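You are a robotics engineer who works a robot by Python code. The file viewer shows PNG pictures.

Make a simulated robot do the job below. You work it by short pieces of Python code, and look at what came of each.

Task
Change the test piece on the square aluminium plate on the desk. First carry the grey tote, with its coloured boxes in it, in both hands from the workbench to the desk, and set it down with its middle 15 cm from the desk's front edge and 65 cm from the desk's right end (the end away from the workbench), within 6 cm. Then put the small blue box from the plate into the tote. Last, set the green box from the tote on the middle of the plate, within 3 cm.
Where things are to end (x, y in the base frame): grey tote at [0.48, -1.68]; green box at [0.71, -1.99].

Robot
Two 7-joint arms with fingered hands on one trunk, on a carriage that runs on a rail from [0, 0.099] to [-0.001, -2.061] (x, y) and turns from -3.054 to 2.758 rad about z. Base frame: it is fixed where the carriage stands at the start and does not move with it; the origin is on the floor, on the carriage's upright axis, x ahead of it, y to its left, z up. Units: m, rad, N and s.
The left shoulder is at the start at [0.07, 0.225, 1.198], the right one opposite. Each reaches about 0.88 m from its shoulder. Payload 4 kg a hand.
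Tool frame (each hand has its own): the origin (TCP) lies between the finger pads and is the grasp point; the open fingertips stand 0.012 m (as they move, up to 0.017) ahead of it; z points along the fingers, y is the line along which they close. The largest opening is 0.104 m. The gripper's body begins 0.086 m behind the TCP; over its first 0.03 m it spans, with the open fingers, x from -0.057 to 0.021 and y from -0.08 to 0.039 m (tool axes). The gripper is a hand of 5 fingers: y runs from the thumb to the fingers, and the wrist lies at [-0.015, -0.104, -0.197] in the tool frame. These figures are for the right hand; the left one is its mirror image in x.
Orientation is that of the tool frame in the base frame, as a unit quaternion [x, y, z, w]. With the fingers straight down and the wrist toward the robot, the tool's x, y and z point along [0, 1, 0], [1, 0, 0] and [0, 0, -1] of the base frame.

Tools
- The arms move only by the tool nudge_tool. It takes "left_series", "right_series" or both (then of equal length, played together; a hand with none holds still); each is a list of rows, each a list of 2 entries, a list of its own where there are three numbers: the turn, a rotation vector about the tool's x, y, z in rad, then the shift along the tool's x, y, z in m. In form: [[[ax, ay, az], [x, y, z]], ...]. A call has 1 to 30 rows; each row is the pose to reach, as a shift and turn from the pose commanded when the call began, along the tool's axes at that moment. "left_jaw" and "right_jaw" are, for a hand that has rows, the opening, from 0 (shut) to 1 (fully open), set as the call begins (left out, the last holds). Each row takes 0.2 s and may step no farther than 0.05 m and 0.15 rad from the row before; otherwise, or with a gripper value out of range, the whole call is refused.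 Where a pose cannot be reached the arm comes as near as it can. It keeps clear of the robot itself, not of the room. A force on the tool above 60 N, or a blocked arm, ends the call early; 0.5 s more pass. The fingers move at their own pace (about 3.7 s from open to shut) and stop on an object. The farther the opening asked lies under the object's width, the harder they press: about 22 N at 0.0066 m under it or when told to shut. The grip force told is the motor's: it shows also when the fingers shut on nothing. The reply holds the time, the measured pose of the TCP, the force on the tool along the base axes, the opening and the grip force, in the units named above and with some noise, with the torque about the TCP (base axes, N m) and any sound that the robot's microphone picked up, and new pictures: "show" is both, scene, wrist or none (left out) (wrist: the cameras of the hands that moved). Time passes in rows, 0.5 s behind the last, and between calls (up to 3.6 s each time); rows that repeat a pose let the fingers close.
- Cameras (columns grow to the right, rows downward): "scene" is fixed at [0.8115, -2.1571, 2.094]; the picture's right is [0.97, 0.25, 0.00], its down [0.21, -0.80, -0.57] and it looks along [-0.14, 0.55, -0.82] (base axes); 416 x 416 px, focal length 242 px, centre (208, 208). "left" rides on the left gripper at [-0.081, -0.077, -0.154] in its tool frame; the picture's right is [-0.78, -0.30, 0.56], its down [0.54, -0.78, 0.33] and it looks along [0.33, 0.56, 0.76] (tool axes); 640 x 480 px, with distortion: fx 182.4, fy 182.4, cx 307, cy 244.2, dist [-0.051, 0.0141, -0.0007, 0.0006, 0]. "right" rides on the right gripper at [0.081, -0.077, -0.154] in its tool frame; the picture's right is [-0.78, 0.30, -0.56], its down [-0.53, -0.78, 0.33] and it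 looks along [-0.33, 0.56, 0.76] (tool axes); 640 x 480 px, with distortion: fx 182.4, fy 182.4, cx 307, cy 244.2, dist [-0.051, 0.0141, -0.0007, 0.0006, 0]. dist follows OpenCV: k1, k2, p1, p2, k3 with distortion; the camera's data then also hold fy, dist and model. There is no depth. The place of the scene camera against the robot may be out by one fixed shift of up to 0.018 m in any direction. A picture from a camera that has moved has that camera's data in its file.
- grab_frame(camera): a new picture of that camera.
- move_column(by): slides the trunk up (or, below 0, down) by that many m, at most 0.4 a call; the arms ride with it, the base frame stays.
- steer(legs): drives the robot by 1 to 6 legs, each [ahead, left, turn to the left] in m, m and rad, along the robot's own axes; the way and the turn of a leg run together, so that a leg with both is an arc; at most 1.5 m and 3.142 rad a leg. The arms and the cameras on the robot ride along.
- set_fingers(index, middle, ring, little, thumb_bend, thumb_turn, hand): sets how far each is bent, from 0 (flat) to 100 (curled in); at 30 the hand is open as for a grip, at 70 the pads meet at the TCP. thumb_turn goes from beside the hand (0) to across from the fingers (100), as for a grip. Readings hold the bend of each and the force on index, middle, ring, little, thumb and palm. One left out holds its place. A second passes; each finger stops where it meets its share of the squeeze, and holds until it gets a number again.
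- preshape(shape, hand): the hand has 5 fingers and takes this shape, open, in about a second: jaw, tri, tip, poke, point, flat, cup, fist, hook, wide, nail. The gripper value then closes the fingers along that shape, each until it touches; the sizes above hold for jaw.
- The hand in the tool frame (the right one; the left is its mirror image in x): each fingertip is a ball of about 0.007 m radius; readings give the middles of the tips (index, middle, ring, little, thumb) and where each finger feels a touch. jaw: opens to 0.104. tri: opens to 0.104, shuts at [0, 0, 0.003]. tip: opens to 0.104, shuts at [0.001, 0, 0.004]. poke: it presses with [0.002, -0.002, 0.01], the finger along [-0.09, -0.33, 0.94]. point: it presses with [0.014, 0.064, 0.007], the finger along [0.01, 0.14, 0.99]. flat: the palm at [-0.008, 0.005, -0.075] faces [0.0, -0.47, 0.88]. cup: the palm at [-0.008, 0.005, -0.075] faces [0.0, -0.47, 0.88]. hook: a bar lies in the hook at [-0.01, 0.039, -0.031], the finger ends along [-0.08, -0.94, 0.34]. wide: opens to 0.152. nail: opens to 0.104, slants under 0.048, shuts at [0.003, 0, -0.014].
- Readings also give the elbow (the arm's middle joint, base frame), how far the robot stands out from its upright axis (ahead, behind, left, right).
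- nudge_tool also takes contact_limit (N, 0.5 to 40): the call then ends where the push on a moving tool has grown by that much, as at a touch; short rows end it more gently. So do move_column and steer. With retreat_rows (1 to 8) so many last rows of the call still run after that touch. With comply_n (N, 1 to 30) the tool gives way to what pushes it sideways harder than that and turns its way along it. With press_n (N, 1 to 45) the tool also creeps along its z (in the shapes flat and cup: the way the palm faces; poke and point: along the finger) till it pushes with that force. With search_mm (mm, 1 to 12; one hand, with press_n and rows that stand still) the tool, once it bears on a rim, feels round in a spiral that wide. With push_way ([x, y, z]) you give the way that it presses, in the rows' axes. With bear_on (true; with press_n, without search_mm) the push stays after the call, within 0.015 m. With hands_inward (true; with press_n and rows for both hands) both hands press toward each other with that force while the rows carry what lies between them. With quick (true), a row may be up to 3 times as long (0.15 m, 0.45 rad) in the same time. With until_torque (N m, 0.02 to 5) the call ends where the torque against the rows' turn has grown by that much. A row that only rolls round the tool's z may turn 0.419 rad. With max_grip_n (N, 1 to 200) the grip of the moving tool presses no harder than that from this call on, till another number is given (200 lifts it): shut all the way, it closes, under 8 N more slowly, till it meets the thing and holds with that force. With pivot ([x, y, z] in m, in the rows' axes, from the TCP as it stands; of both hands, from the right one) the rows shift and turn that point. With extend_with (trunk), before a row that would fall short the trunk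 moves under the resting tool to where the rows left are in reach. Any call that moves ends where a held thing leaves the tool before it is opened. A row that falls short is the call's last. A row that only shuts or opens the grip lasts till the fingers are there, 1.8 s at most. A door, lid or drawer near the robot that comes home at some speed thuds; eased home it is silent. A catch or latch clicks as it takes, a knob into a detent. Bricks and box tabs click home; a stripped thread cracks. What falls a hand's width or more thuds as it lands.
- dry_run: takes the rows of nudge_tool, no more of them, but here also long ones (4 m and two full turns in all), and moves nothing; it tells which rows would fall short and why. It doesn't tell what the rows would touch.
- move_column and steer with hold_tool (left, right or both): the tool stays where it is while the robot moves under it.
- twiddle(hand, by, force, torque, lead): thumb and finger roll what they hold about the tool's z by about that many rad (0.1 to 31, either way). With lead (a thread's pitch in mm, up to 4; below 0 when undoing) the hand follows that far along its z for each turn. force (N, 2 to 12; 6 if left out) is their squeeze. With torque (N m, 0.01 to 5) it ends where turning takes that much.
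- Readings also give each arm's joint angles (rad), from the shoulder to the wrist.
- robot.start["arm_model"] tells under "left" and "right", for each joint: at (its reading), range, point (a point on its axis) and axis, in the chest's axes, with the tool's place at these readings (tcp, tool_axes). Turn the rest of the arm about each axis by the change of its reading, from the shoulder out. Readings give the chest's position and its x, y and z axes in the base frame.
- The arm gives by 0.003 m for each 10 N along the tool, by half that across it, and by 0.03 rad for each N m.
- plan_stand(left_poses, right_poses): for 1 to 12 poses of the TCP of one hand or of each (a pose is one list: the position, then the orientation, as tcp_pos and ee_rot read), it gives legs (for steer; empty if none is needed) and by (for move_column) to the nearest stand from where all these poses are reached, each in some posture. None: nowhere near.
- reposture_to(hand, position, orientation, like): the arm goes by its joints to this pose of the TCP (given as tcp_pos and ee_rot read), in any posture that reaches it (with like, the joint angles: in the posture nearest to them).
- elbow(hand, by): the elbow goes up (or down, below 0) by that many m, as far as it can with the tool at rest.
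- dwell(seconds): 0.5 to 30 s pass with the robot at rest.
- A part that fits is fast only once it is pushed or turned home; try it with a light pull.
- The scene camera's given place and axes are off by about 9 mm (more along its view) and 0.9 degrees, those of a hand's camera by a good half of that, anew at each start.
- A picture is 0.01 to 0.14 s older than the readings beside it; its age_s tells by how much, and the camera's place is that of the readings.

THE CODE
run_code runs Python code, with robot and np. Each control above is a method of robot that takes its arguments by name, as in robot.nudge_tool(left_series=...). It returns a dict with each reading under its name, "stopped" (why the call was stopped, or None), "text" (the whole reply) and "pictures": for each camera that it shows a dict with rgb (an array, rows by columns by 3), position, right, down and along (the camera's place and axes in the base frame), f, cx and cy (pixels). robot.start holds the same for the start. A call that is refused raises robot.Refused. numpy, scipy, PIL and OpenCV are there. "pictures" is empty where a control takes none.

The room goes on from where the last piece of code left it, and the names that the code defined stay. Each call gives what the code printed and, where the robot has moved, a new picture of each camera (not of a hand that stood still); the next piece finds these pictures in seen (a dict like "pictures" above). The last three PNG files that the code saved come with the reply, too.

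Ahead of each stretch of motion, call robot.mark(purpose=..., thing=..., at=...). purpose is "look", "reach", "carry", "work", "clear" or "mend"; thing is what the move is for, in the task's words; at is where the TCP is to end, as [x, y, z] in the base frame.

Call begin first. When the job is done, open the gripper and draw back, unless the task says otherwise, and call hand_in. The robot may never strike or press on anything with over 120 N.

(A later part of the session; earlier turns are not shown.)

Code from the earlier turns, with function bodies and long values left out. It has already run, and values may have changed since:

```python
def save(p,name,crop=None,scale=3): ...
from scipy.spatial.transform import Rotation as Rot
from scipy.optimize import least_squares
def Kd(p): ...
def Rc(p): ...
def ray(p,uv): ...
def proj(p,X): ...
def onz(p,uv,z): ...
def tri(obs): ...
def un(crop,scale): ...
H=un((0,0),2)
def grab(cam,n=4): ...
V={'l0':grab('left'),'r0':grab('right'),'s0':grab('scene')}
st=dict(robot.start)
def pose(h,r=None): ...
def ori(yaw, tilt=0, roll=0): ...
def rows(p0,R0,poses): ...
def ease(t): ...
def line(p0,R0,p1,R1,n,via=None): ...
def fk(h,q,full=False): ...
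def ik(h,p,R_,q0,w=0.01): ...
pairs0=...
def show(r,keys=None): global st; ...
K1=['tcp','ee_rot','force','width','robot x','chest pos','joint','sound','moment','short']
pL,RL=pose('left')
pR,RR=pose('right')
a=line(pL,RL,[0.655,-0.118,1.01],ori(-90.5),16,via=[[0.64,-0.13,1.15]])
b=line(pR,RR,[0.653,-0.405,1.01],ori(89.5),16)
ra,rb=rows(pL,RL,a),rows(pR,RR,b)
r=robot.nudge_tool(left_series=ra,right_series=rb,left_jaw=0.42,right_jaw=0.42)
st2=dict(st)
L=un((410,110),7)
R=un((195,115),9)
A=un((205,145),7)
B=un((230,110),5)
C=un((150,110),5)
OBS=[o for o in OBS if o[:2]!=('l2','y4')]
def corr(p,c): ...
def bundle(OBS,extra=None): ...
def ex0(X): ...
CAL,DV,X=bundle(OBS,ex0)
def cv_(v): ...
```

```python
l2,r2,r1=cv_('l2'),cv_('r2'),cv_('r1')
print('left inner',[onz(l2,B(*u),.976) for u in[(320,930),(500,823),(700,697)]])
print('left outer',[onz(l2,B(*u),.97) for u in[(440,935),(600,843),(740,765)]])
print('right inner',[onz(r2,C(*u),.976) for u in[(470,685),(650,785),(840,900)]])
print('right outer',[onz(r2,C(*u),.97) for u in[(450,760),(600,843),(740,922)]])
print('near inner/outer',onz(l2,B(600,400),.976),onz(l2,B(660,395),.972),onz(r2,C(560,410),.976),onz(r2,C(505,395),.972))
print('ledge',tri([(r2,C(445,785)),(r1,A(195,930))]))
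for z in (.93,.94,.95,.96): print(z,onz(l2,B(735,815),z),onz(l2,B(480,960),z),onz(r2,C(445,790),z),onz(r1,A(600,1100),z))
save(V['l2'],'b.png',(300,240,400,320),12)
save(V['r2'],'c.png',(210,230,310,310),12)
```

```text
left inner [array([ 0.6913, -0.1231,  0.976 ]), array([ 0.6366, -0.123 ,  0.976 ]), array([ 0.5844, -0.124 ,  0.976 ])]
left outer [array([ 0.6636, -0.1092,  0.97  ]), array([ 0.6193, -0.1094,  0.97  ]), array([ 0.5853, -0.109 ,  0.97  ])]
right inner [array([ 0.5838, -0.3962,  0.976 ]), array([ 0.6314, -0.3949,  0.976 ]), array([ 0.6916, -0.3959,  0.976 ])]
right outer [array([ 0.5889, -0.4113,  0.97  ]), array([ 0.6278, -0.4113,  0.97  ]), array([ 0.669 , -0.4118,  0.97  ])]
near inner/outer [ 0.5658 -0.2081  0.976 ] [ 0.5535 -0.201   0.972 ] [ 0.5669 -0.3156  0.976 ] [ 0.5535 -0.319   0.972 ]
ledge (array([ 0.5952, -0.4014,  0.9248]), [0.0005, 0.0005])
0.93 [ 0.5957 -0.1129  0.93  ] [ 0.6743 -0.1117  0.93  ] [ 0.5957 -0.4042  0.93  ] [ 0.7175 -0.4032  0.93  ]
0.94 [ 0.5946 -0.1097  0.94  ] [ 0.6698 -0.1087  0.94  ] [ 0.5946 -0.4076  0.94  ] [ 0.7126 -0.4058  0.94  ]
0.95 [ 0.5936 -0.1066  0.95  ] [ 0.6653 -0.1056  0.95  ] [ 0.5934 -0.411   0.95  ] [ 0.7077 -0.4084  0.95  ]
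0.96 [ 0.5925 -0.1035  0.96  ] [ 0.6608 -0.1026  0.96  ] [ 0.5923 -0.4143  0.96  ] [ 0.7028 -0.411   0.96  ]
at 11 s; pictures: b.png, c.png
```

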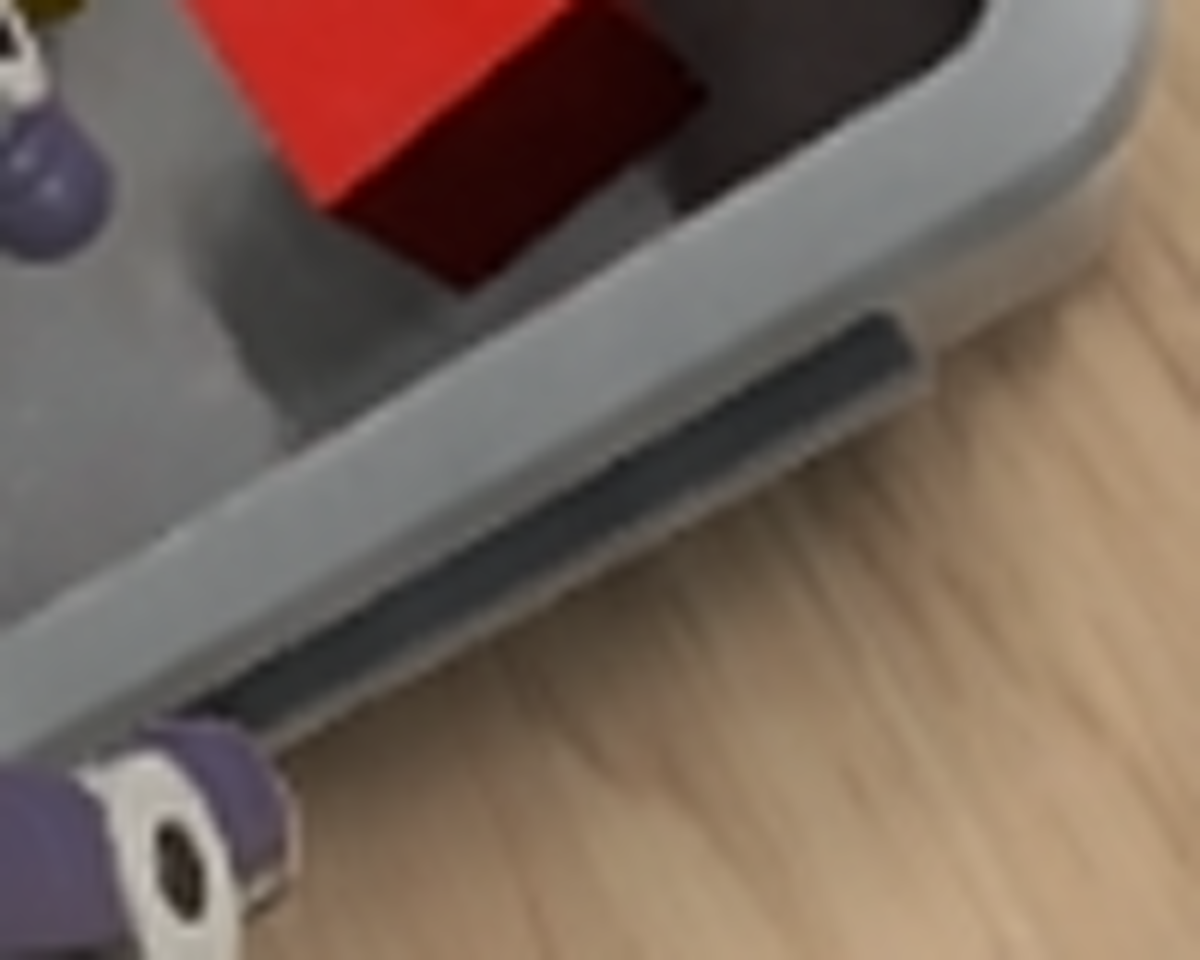

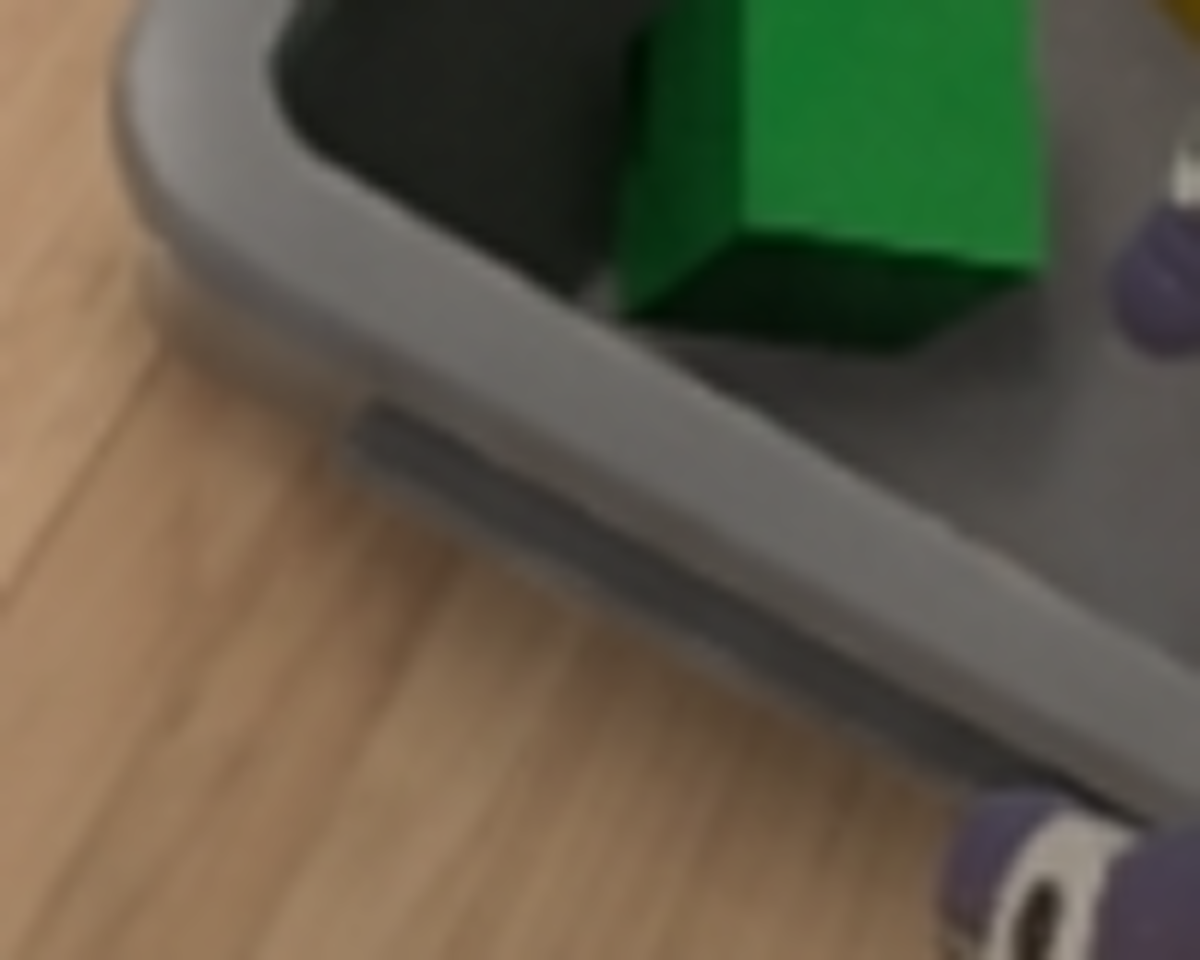

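```python
def both(tl,tr,n,Rl=None,Rr=None,vl=None,vr=None,**kw):
    pL,RL=pose('left');pR,RR=pose('right')
    a=line(pL,RL,tl,Rl or RL,n,vl);b=line(pR,RR,tr,Rr or RR,n,vr)
    return robot.nudge_tool(left_series=rows(pL,RL,a),right_series=rows(pR,RR,b),**kw)
def both(tl,tr,n,Rl=None,Rr=None,vl=None,vr=None,**kw):
    pL,RL=pose('left');pR,RR=pose('right')
    a=line(pL,RL,tl,RL if Rl is None else Rl,n,vl);b=line(pR,RR,tr,RR if Rr is None else Rr,n,vr)
    return robot.nudge_tool(left_series=rows(pL,RL,a),right_series=rows(pR,RR,b),**kw)
Z=[[0,0,0],[0,0,0]]
robot.mark(purpose='reach',thing='grey tote',at=[0.651,-0.401,0.946])
r=both([0.650,-0.1195,0.947],[0.651,-0.401,0.946],6,ori(-90),ori(90),left_jaw=0.38,right_jaw=0.38);show(r,K1)
if r['stopped'] is None and max(np.linalg.norm(r['left_wrist_force']),np.linalg.norm(r['right_wrist_force']))<4:
    r=robot.nudge_tool(left_series=[Z]*3,right_series=[Z]*3,left_jaw=0,right_jaw=0);show(r)
V['l3']=grab('left');V['r3']=grab('right');st3=dict(st)
save(V['l3'],'b.png',(210,80,470,340),4)
save(V['r3'],'c.png',(150,80,410,340),4)
```

```text
stopped: None
   left_tcp_pos [0.6513, -0.1189, 0.9464]
   left_ee_rot [1.0, -0.002, 0.001, 0.0]
   left_wrist_force [1.0, -0.4, -0.6]
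   left_moment [-0.03, 0.02, -0.01]
   left_gripper_width 0.0386
   left_finger_force 0.1
   left_finger forces [0.0, 0.0, 0.1, 0.1, 0.0, 0.0]
   left_joint angles [1.312, 0.49, -1.203, 0.995, 1.834, -1.368, -1.164]
   right_tcp_pos [0.6503, -0.4017, 0.9465]
   right_ee_rot [-0.004, 1.0, 0.0, -0.001]
   right_wrist_force [0.0, -1.0, 0.1]
   right_moment [0.02, -0.03, 0.01]
   right_gripper_width 0.039
   right_finger_force 0.0
   right_finger forces [0.0, 0.0, 0.1, 0.1, 0.0, 0.0]
   right_joint angles [1.292, 0.476, -1.152, 0.988, 1.794, -1.396, -1.161]
   left joints allow a turn about the tool's z of [0.698, -3.665]
   right joints allow a turn about the tool's z of [3.84, -0.698]
   robot x, y, heading [0.0006, -0.2594, 0.004]
   chest position [0.0001, -0.2607, 1.198]
stopped: None
   t 14.5
   left_tcp_pos [0.6512, -0.1207, 0.948]
   left_ee_rot [1.0, -0.001, 0.001, 0.002]
   left_wrist_force [0.0, -3.1, 1.1]
   left_mean force [0.07, -1.38, 0.76]
   left_moment [-0.1, 0.07, -0.14]
   left_gripper_width 0.0049
   left_finger_force 22.1
   left_shape jaw
   left_bend [68.0, 68.0, 68.0, 70.0, 69.0, 100.0]
   left_finger forces [10.7, 5.1, 3.3, 3.6, 33.1, 0.0]
   left_fingertips [[-0.0065, 0.0091, 0.0038], [0.0114, 0.0095, 0.0042], [0.0268, 0.0091, 0.0007], [0.0428, 0.0087, -0.0117], [-0.0008, -0.0044, 0.0012]]
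   left_touch [[-0.0058, 0.0045, 0.0045], [0.0107, 0.0055, 0.0037], [0.0265, 0.005, 0.0013], [0.0426, 0.0053, -0.0127], [0.003, -0.0061, 0.0079]]
   left_joint angles [1.311, 0.492, -1.201, 1.002, 1.836, -1.367, -1.159]
   left_elbow [0.3697, 0.1092, 1.126]
   right_tcp_pos [0.6504, -0.4008, 0.9482]
   right_ee_rot [-0.009, 1.0, 0.004, -0.001]
   right_wrist_force [0.7, 2.8, 1.0]
   right_mean force [-0.02, 1.45, 0.54]
   right_moment [0.18, 0.1, 0.23]
   right_gripper_width 0.0041
   right_finger_force 21.7
   right_shape jaw
   right_bend [69.0, 70.0, 70.0, 70.0, 68.0, 100.0]
   right_finger forces [14.3, 5.2, 3.5, 3.5, 32.5, 0.1]
   right_fingertips [[0.0018, 0.0062, 0.0038], [-0.0096, 0.0076, 0.004], [-0.0269, 0.0078, -0.0002], [-0.0436, 0.0067, -0.0113], [-0.0005, -0.0066, 0.0008]]
   right_touch [[0.0014, 0.0046, 0.0035], [-0.0091, 0.0041, 0.0033], [-0.0269, 0.0023, 0.0008], [-0.044, 0.0022, -0.0114], [-0.0027, -0.0066, 0.0082]]
   right_joint angles [1.292, 0.473, -1.15, 0.984, 1.799, -1.4, -1.168]
   right_elbow [0.3714, -0.6264, 1.12]
   left joints allow a turn about the tool's z of [0.698, -3.665]
   right joints allow a turn about the tool's z of [3.84, -0.698]
   trunk travel left (down, up) [-0.693, 0.247]
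   robot x, y, heading [0.0006, -0.2594, 0.004]
   stands out [0.717, 0.228, 0.58, 2.02]
   chest position [0.0001, -0.2608, 1.198]
at 15 s; pictures: scene, right, left, b.png, c.png
```

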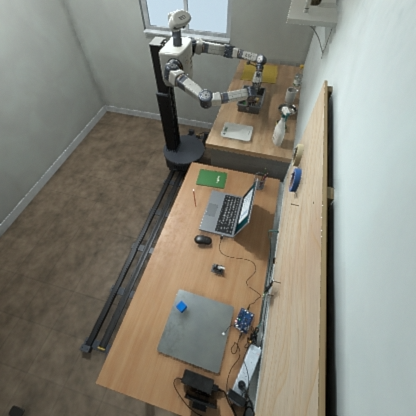

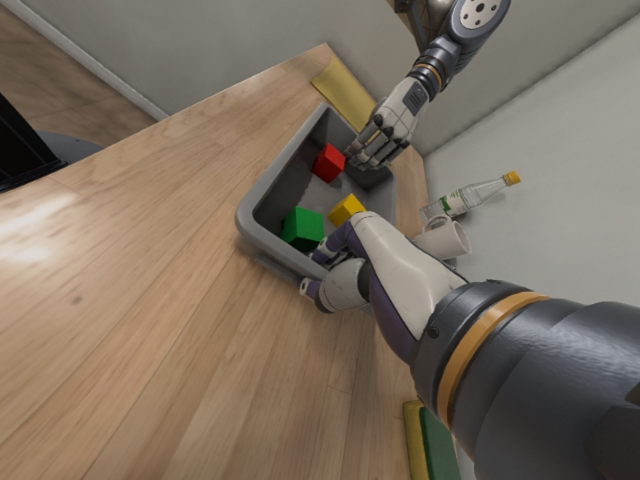

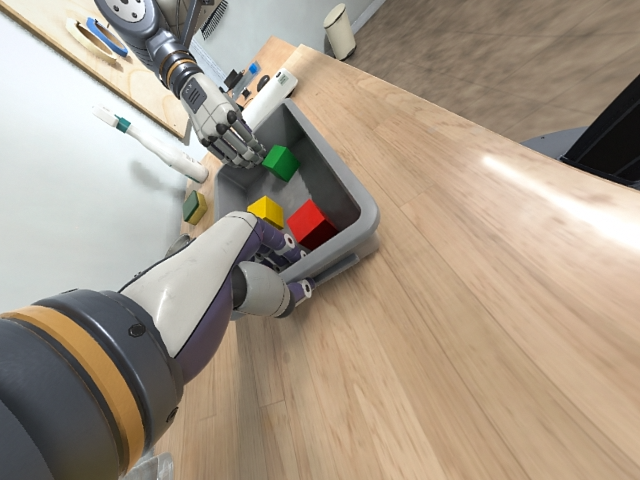

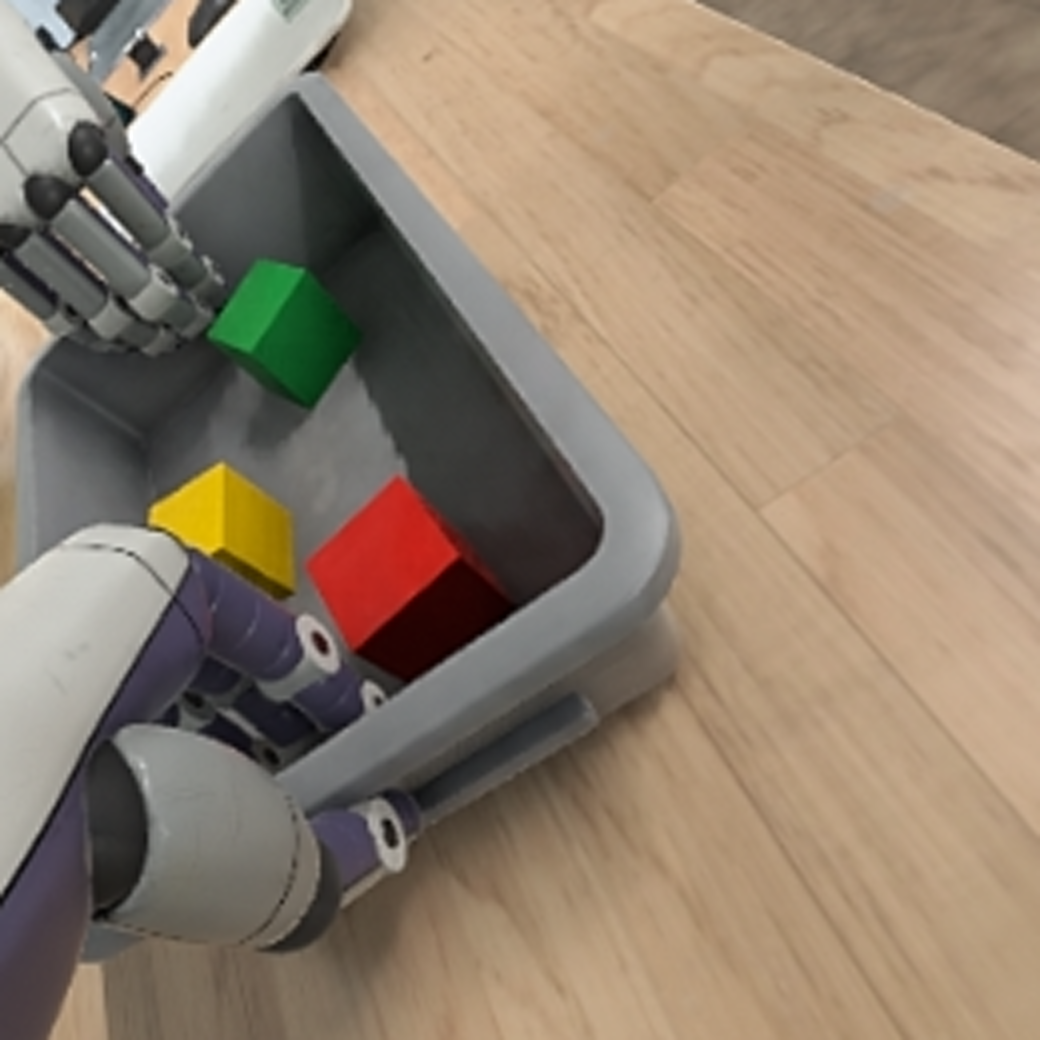

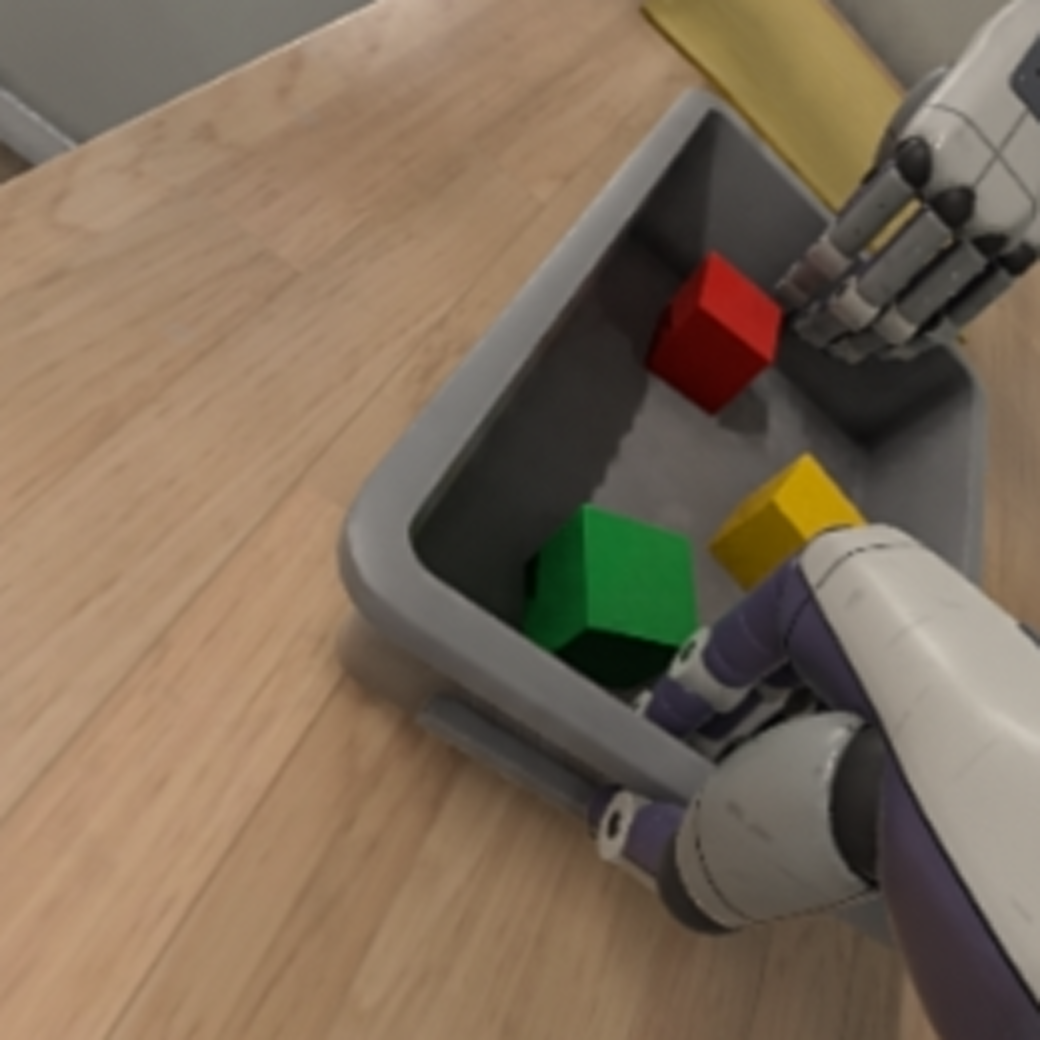

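```python
RLg,RRg=ori(-90.2),ori(90.4)
def carry(d,n,via=None,hold=0,**kw):
    pts=[p for p,_ in line(np.zeros(3),RLg,d,RLg,n,via)]+[np.array(d,float)]*hold
    return robot.nudge_tool(left_series=[[[0,0,0],RLg.inv().apply(p).tolist()] for p in pts],right_series=[[[0,0,0],RRg.inv().apply(p).tolist()] for p in pts],**kw)
robot.mark(purpose='carry',thing='grey tote',at=[0.46,-1.82,0.79])
r=carry([-0.01,0,0.06],7,via=[[0,0,0.035]]);show(r,K1+['touch','tips'])
V['l4']=grab('left');V['r4']=grab('right')
save(V['l4'],'b.png',(210,80,470,340),4)
save(V['r4'],'c.png',(150,80,410,340),4)
```

```text
stopped: None
   left_tcp_pos [0.6423, -0.1192, 1.0055]
   left_ee_rot [1.0, -0.002, 0.0, 0.001]
   left_wrist_force [0.0, -4.6, -3.4]
   left_moment [-0.08, 0.04, -0.21]
   left_gripper_width 0.0061
   left_finger_force 22.2
   left_finger forces [10.1, 5.3, 4.2, 3.1, 30.0, 0.0]
   left_fingertips [[-0.006, 0.009, 0.0023], [0.0114, 0.0095, 0.0042], [0.0276, 0.0104, 0.0009], [0.0428, 0.0087, -0.0117], [-0.0008, -0.0044, 0.0012]]
   left_touch [[-0.0065, 0.0052, 0.0045], [0.0112, 0.0056, 0.0037], [0.0286, 0.0053, 0.0012], [0.0424, 0.005, -0.0118], [0.0031, -0.005, 0.0083]]
   left_joint angles [1.393, 0.531, -1.196, 1.08, 1.866, -1.424, -1.07]
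   right_tcp_pos [0.6414, -0.3984, 1.0049]
   right_ee_rot [-0.006, 1.0, 0.003, -0.001]
   right_wrist_force [0.8, 4.9, -2.2]
   right_moment [0.26, -0.02, 0.09]
   right_gripper_width 0.0032
   right_finger_force 22.4
   right_finger forces [14.1, 4.4, 2.4, 3.6, 28.2, 0.0]
   right_fingertips [[0.0076, 0.0068, 0.0051], [-0.0104, 0.0078, 0.0031], [-0.0281, 0.008, -0.0006], [-0.0431, 0.0057, -0.0125], [0.0023, -0.0066, 0.0004]]
   right_touch [[0.0085, 0.0025, 0.0054], [-0.0108, 0.0026, 0.0028], [-0.0281, 0.0018, -0.0005], [-0.043, 0.0018, -0.0122], [-0.001, -0.0065, 0.0084]]
   right_joint angles [1.372, 0.515, -1.147, 1.073, 1.833, -1.45, -1.066]
   left joints allow a turn about the tool's z of [0.873, -3.84]
   right joints allow a turn about the tool's z of [3.84, -0.873]
   robot x, y, heading [0.0006, -0.2594, 0.004]
   chest position [-0.0003, -0.2609, 1.1971]
at 16 s; pictures: scene, right, left, b.png, c.png
```

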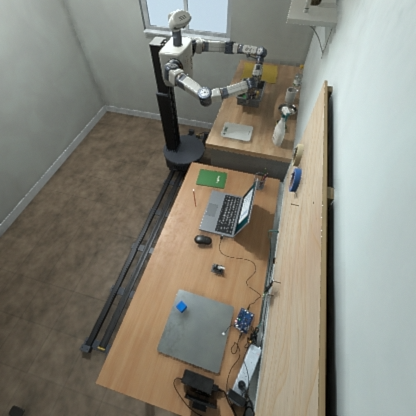

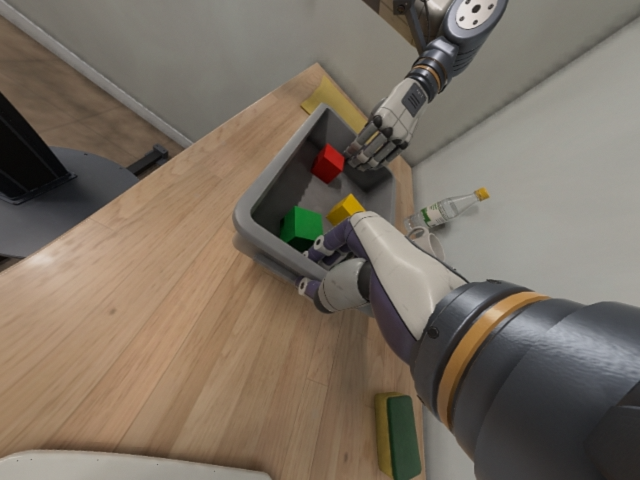

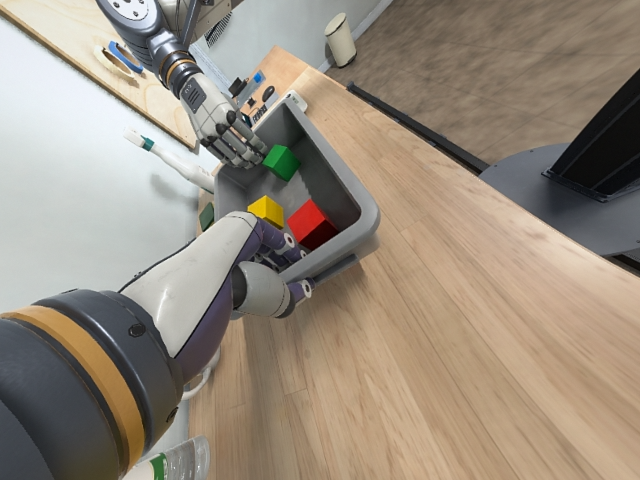

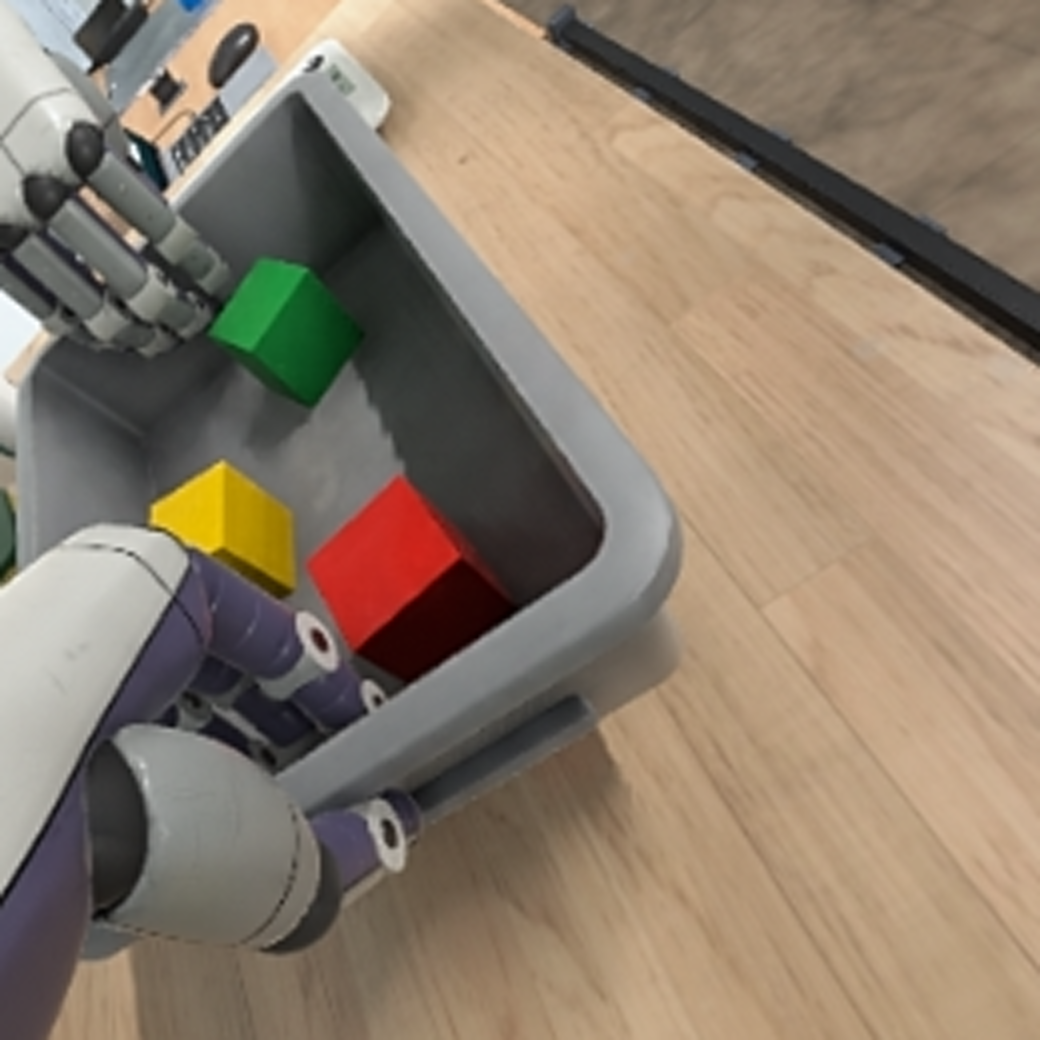

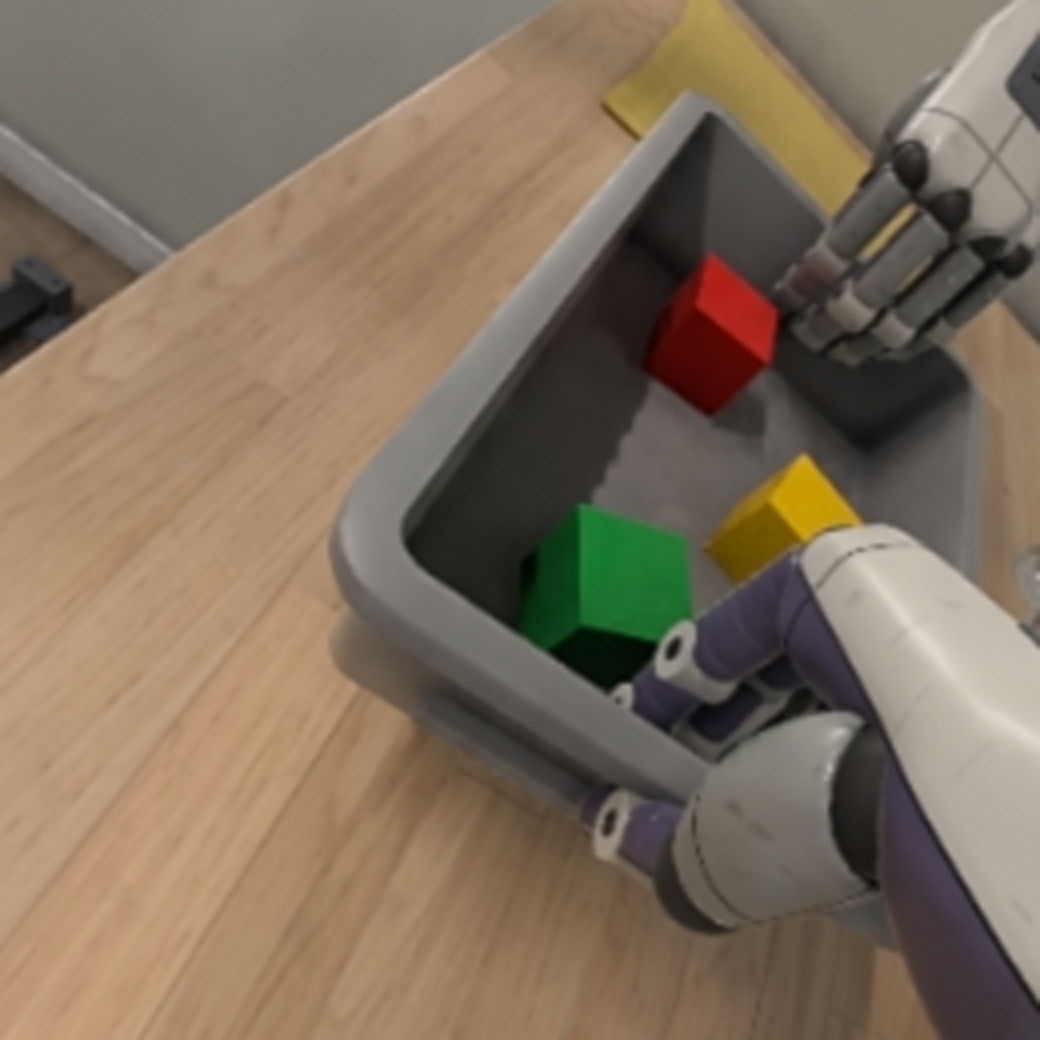

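```python
r=carry([-0.178,0,0.015],12);show(r,K1)
if r['stopped'] is None and r['left_wrist_force'][2]+r['right_wrist_force'][2]<-3:
    r=robot.steer(legs=[[0,-1.42,0]]);show(r,K1+['touch'])
V['l5']=grab('left');V['r5']=grab('right');V['s5']=grab('scene');st5=dict(st)
save(V['l5'],'b.png',None,2)
save(V['r5'],'c.png',None,2)
```

```text
stopped: None
   left_tcp_pos [0.4636, -0.12, 1.0194]
   left_ee_rot [1.0, -0.001, 0.0, 0.001]
   left_wrist_force [0.0, -2.6, -3.3]
   left_moment [-0.13, 0.04, -0.21]
   left_gripper_width 0.0064
   left_finger_force 21.6
   left_finger forces [9.3, 5.7, 3.7, 3.2, 30.1, 0.0]
   left_joint angles [1.302, 0.939, -1.175, 1.93, 1.862, -1.26, -0.642]
   right_tcp_pos [0.4621, -0.3995, 1.0205]
   right_ee_rot [-0.006, 1.0, 0.003, -0.001]
   right_wrist_force [0.8, 2.1, -2.9]
   right_moment [0.23, -0.04, 0.23]
   right_gripper_width 0.0036
   right_finger_force 22.5
   right_finger forces [10.8, 4.4, 2.2, 4.7, 25.2, 0.0]
   right_joint angles [1.239, 0.918, -1.091, 1.93, 1.836, -1.306, -0.634]
   left joints allow a turn about the tool's z of [2.618, -3.142]
   right joints allow a turn about the tool's z of [3.142, -2.618]
   robot x, y, heading [0.0006, -0.2594, 0.004]
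   chest position [0.0007, -0.2602, 1.1984]
stopped: None
   left_tcp_pos [0.4647, -1.5346, 1.0189]
   left_ee_rot [1.0, -0.007, 0.0, 0.002]
   left_wrist_force [0.0, -4.2, -3.5]
   left_moment [-0.15, 0.09, -0.19]
   left_gripper_width 0.0064
   left_finger_force 22.5
   left_finger forces [9.2, 4.8, 2.9, 3.8, 28.7, 0.0]
   left_touch [[-0.0043, 0.0051, 0.0029], [0.0109, 0.005, 0.0043], [0.0281, 0.0055, 0.0007], [0.0441, 0.0038, -0.0122], [0.0032, -0.0053, 0.0078]]
   left_joint angles [1.302, 0.937, -1.175, 1.93, 1.862, -1.26, -0.642]
   right_tcp_pos [0.4609, -1.8132, 1.0208]
   right_ee_rot [0.0, 1.0, 0.005, -0.001]
   right_wrist_force [0.6, 3.7, -2.3]
   right_moment [0.21, -0.06, 0.09]
   right_gripper_width 0.0036
   right_finger_force 21.8
   right_finger forces [13.8, 3.5, 0.9, 4.4, 25.5, 0.0]
   right_touch [[0.0049, 0.0015, 0.0043], [-0.0105, 0.0026, 0.0022], [-0.0282, 0.0026, -0.0007], [-0.0449, 0.0014, -0.0128], [0.0014, -0.0111, -0.0197]]
   right_joint angles [1.239, 0.918, -1.091, 1.929, 1.838, -1.306, -0.632]
   robot x, y, heading [-0.002, -1.6724, -0.015]
   chest position [-0.0006, -1.6694, 1.1979]
at 26 s; pictures: scene, right, left, b.png, c.png
```

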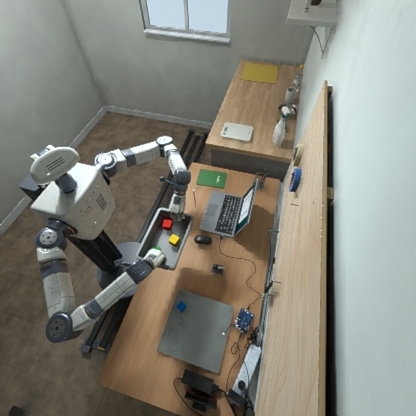

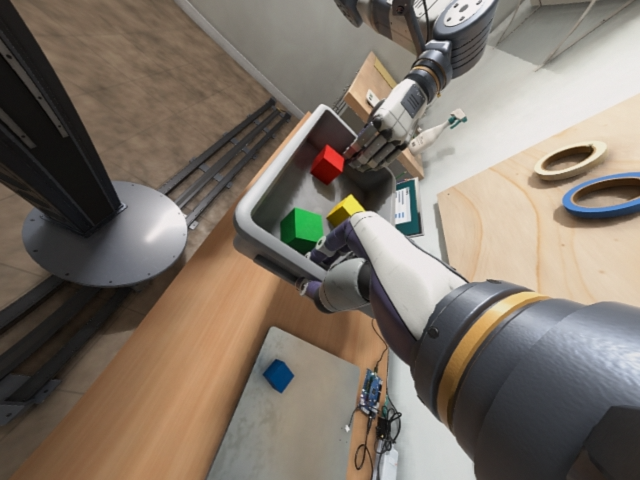

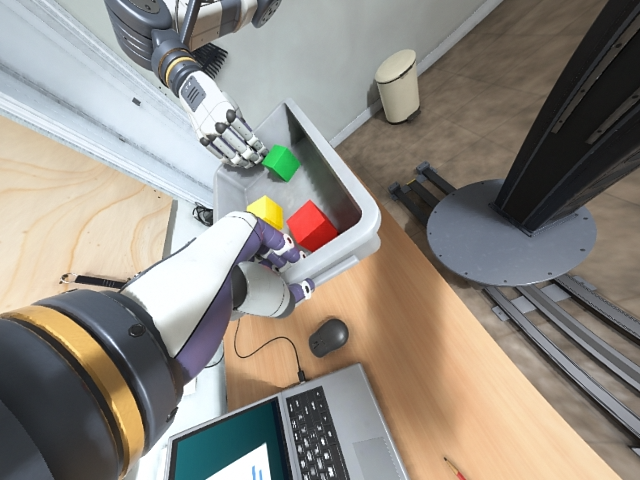

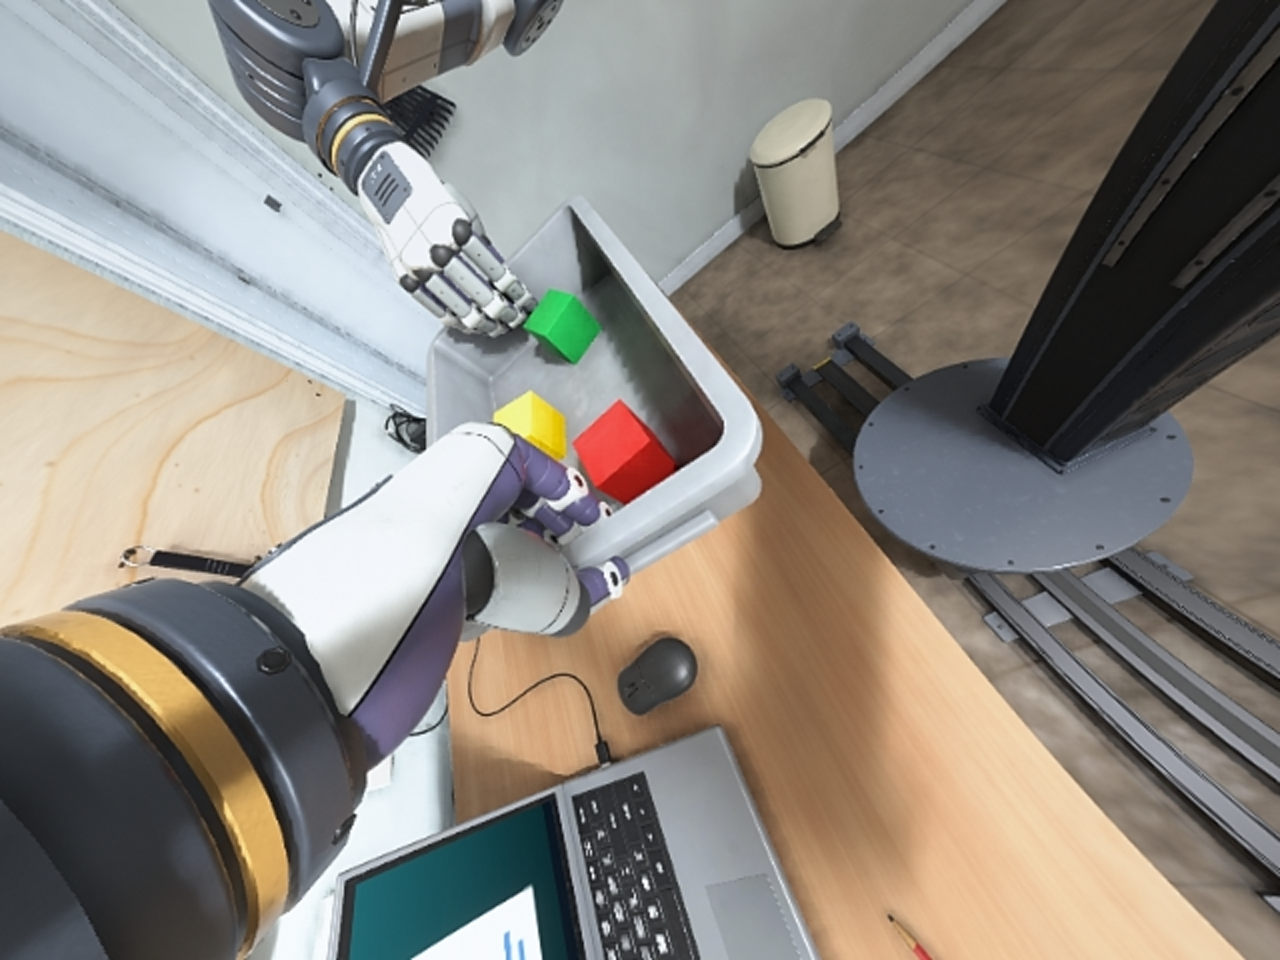

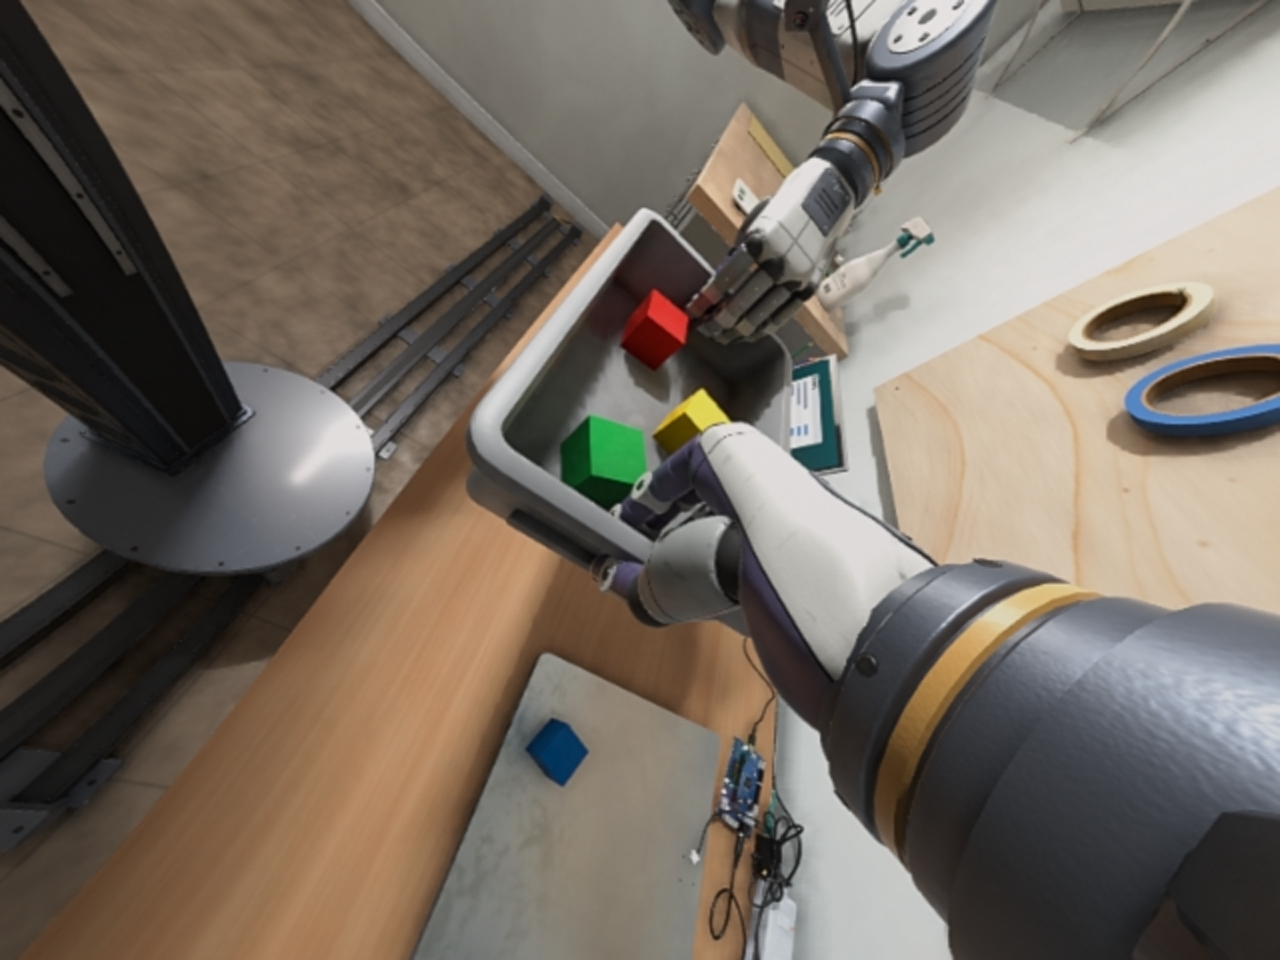

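```python
l5,r5=cv_('l5'),cv_('r5')
for z in (.74,.75,.76):
    print(z,'edge',onz(l5,H(900,570),z),onz(l5,H(1235,955),z),onz(r5,H(300,622),z),onz(r5,H(20,955),z))
    print('   mouse',[onz(l5,H(*u),z+.012) for u in[(697,668),(685,642),(662,637),(620,680)]],'lap',onz(l5,H(720,726),z+.015))
    print('   plate',onz(r5,H(542,651),z+.006),onz(r5,H(720,734),z+.006),onz(r5,H(420,955),z+.006),'blue',onz(r5,H(558,755),z+.045))
save(V['r5'],'c.png',(240,310,380,440),8)
save(V['l5'],'b.png',(270,300,380,400),8)
save(V['s5'],'a.png',(150,270,250,380),10)
```

```text
0.74 edge [ 0.3226 -1.5039  0.74  ] [ 0.3254 -1.2746  0.74  ] [ 0.3266 -1.8929  0.74  ] [ 0.3269 -2.0801  0.74  ]
   mouse [array([ 0.5453, -1.5007,  0.752 ]), array([ 0.5466, -1.5302,  0.752 ]), array([ 0.5712, -1.5464,  0.752 ]), array([ 0.6446, -1.5234,  0.752 ])] lap [ 0.5453 -1.4433  0.755 ]
   plate [ 0.5542 -1.8297  0.746 ] [ 0.8653 -1.8355  0.746 ] [ 0.552  -2.0775  0.746 ] blue [ 0.5959 -1.9184  0.785 ]
0.75 edge [ 0.324  -1.5028  0.75  ] [ 0.3266 -1.2789  0.75  ] [ 0.3278 -1.8929  0.75  ] [ 0.3281 -2.0759  0.75  ]
   mouse [array([ 0.5413, -1.4997,  0.762 ]), array([ 0.5426, -1.5285,  0.762 ]), array([ 0.5667, -1.5443,  0.762 ]), array([ 0.6382, -1.5218,  0.762 ])] lap [ 0.5413 -1.4437  0.765 ]
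   plate [ 0.5501 -1.8312  0.756 ] [ 0.8541 -1.8369  0.756 ] [ 0.548  -2.0733  0.756 ] blue [ 0.5904 -1.9178  0.795 ]
0.76 edge [ 0.3254 -1.5018  0.76  ] [ 0.3279 -1.2832  0.76  ] [ 0.3289 -1.8929  0.76  ] [ 0.3292 -2.0716  0.76  ]
   mouse [array([ 0.5374, -1.4987,  0.772 ]), array([ 0.5386, -1.5268,  0.772 ]), array([ 0.5621, -1.5422,  0.772 ]), array([ 0.6319, -1.5203,  0.772 ])] lap [ 0.5374 -1.444   0.775 ]
   plate [ 0.5461 -1.8326  0.766 ] [ 0.8428 -1.8382  0.766 ] [ 0.544 -2.069  0.766] blue [ 0.5849 -1.9171  0.805 ]
at 26 s; pictures: c.png, b.png, a.png
```

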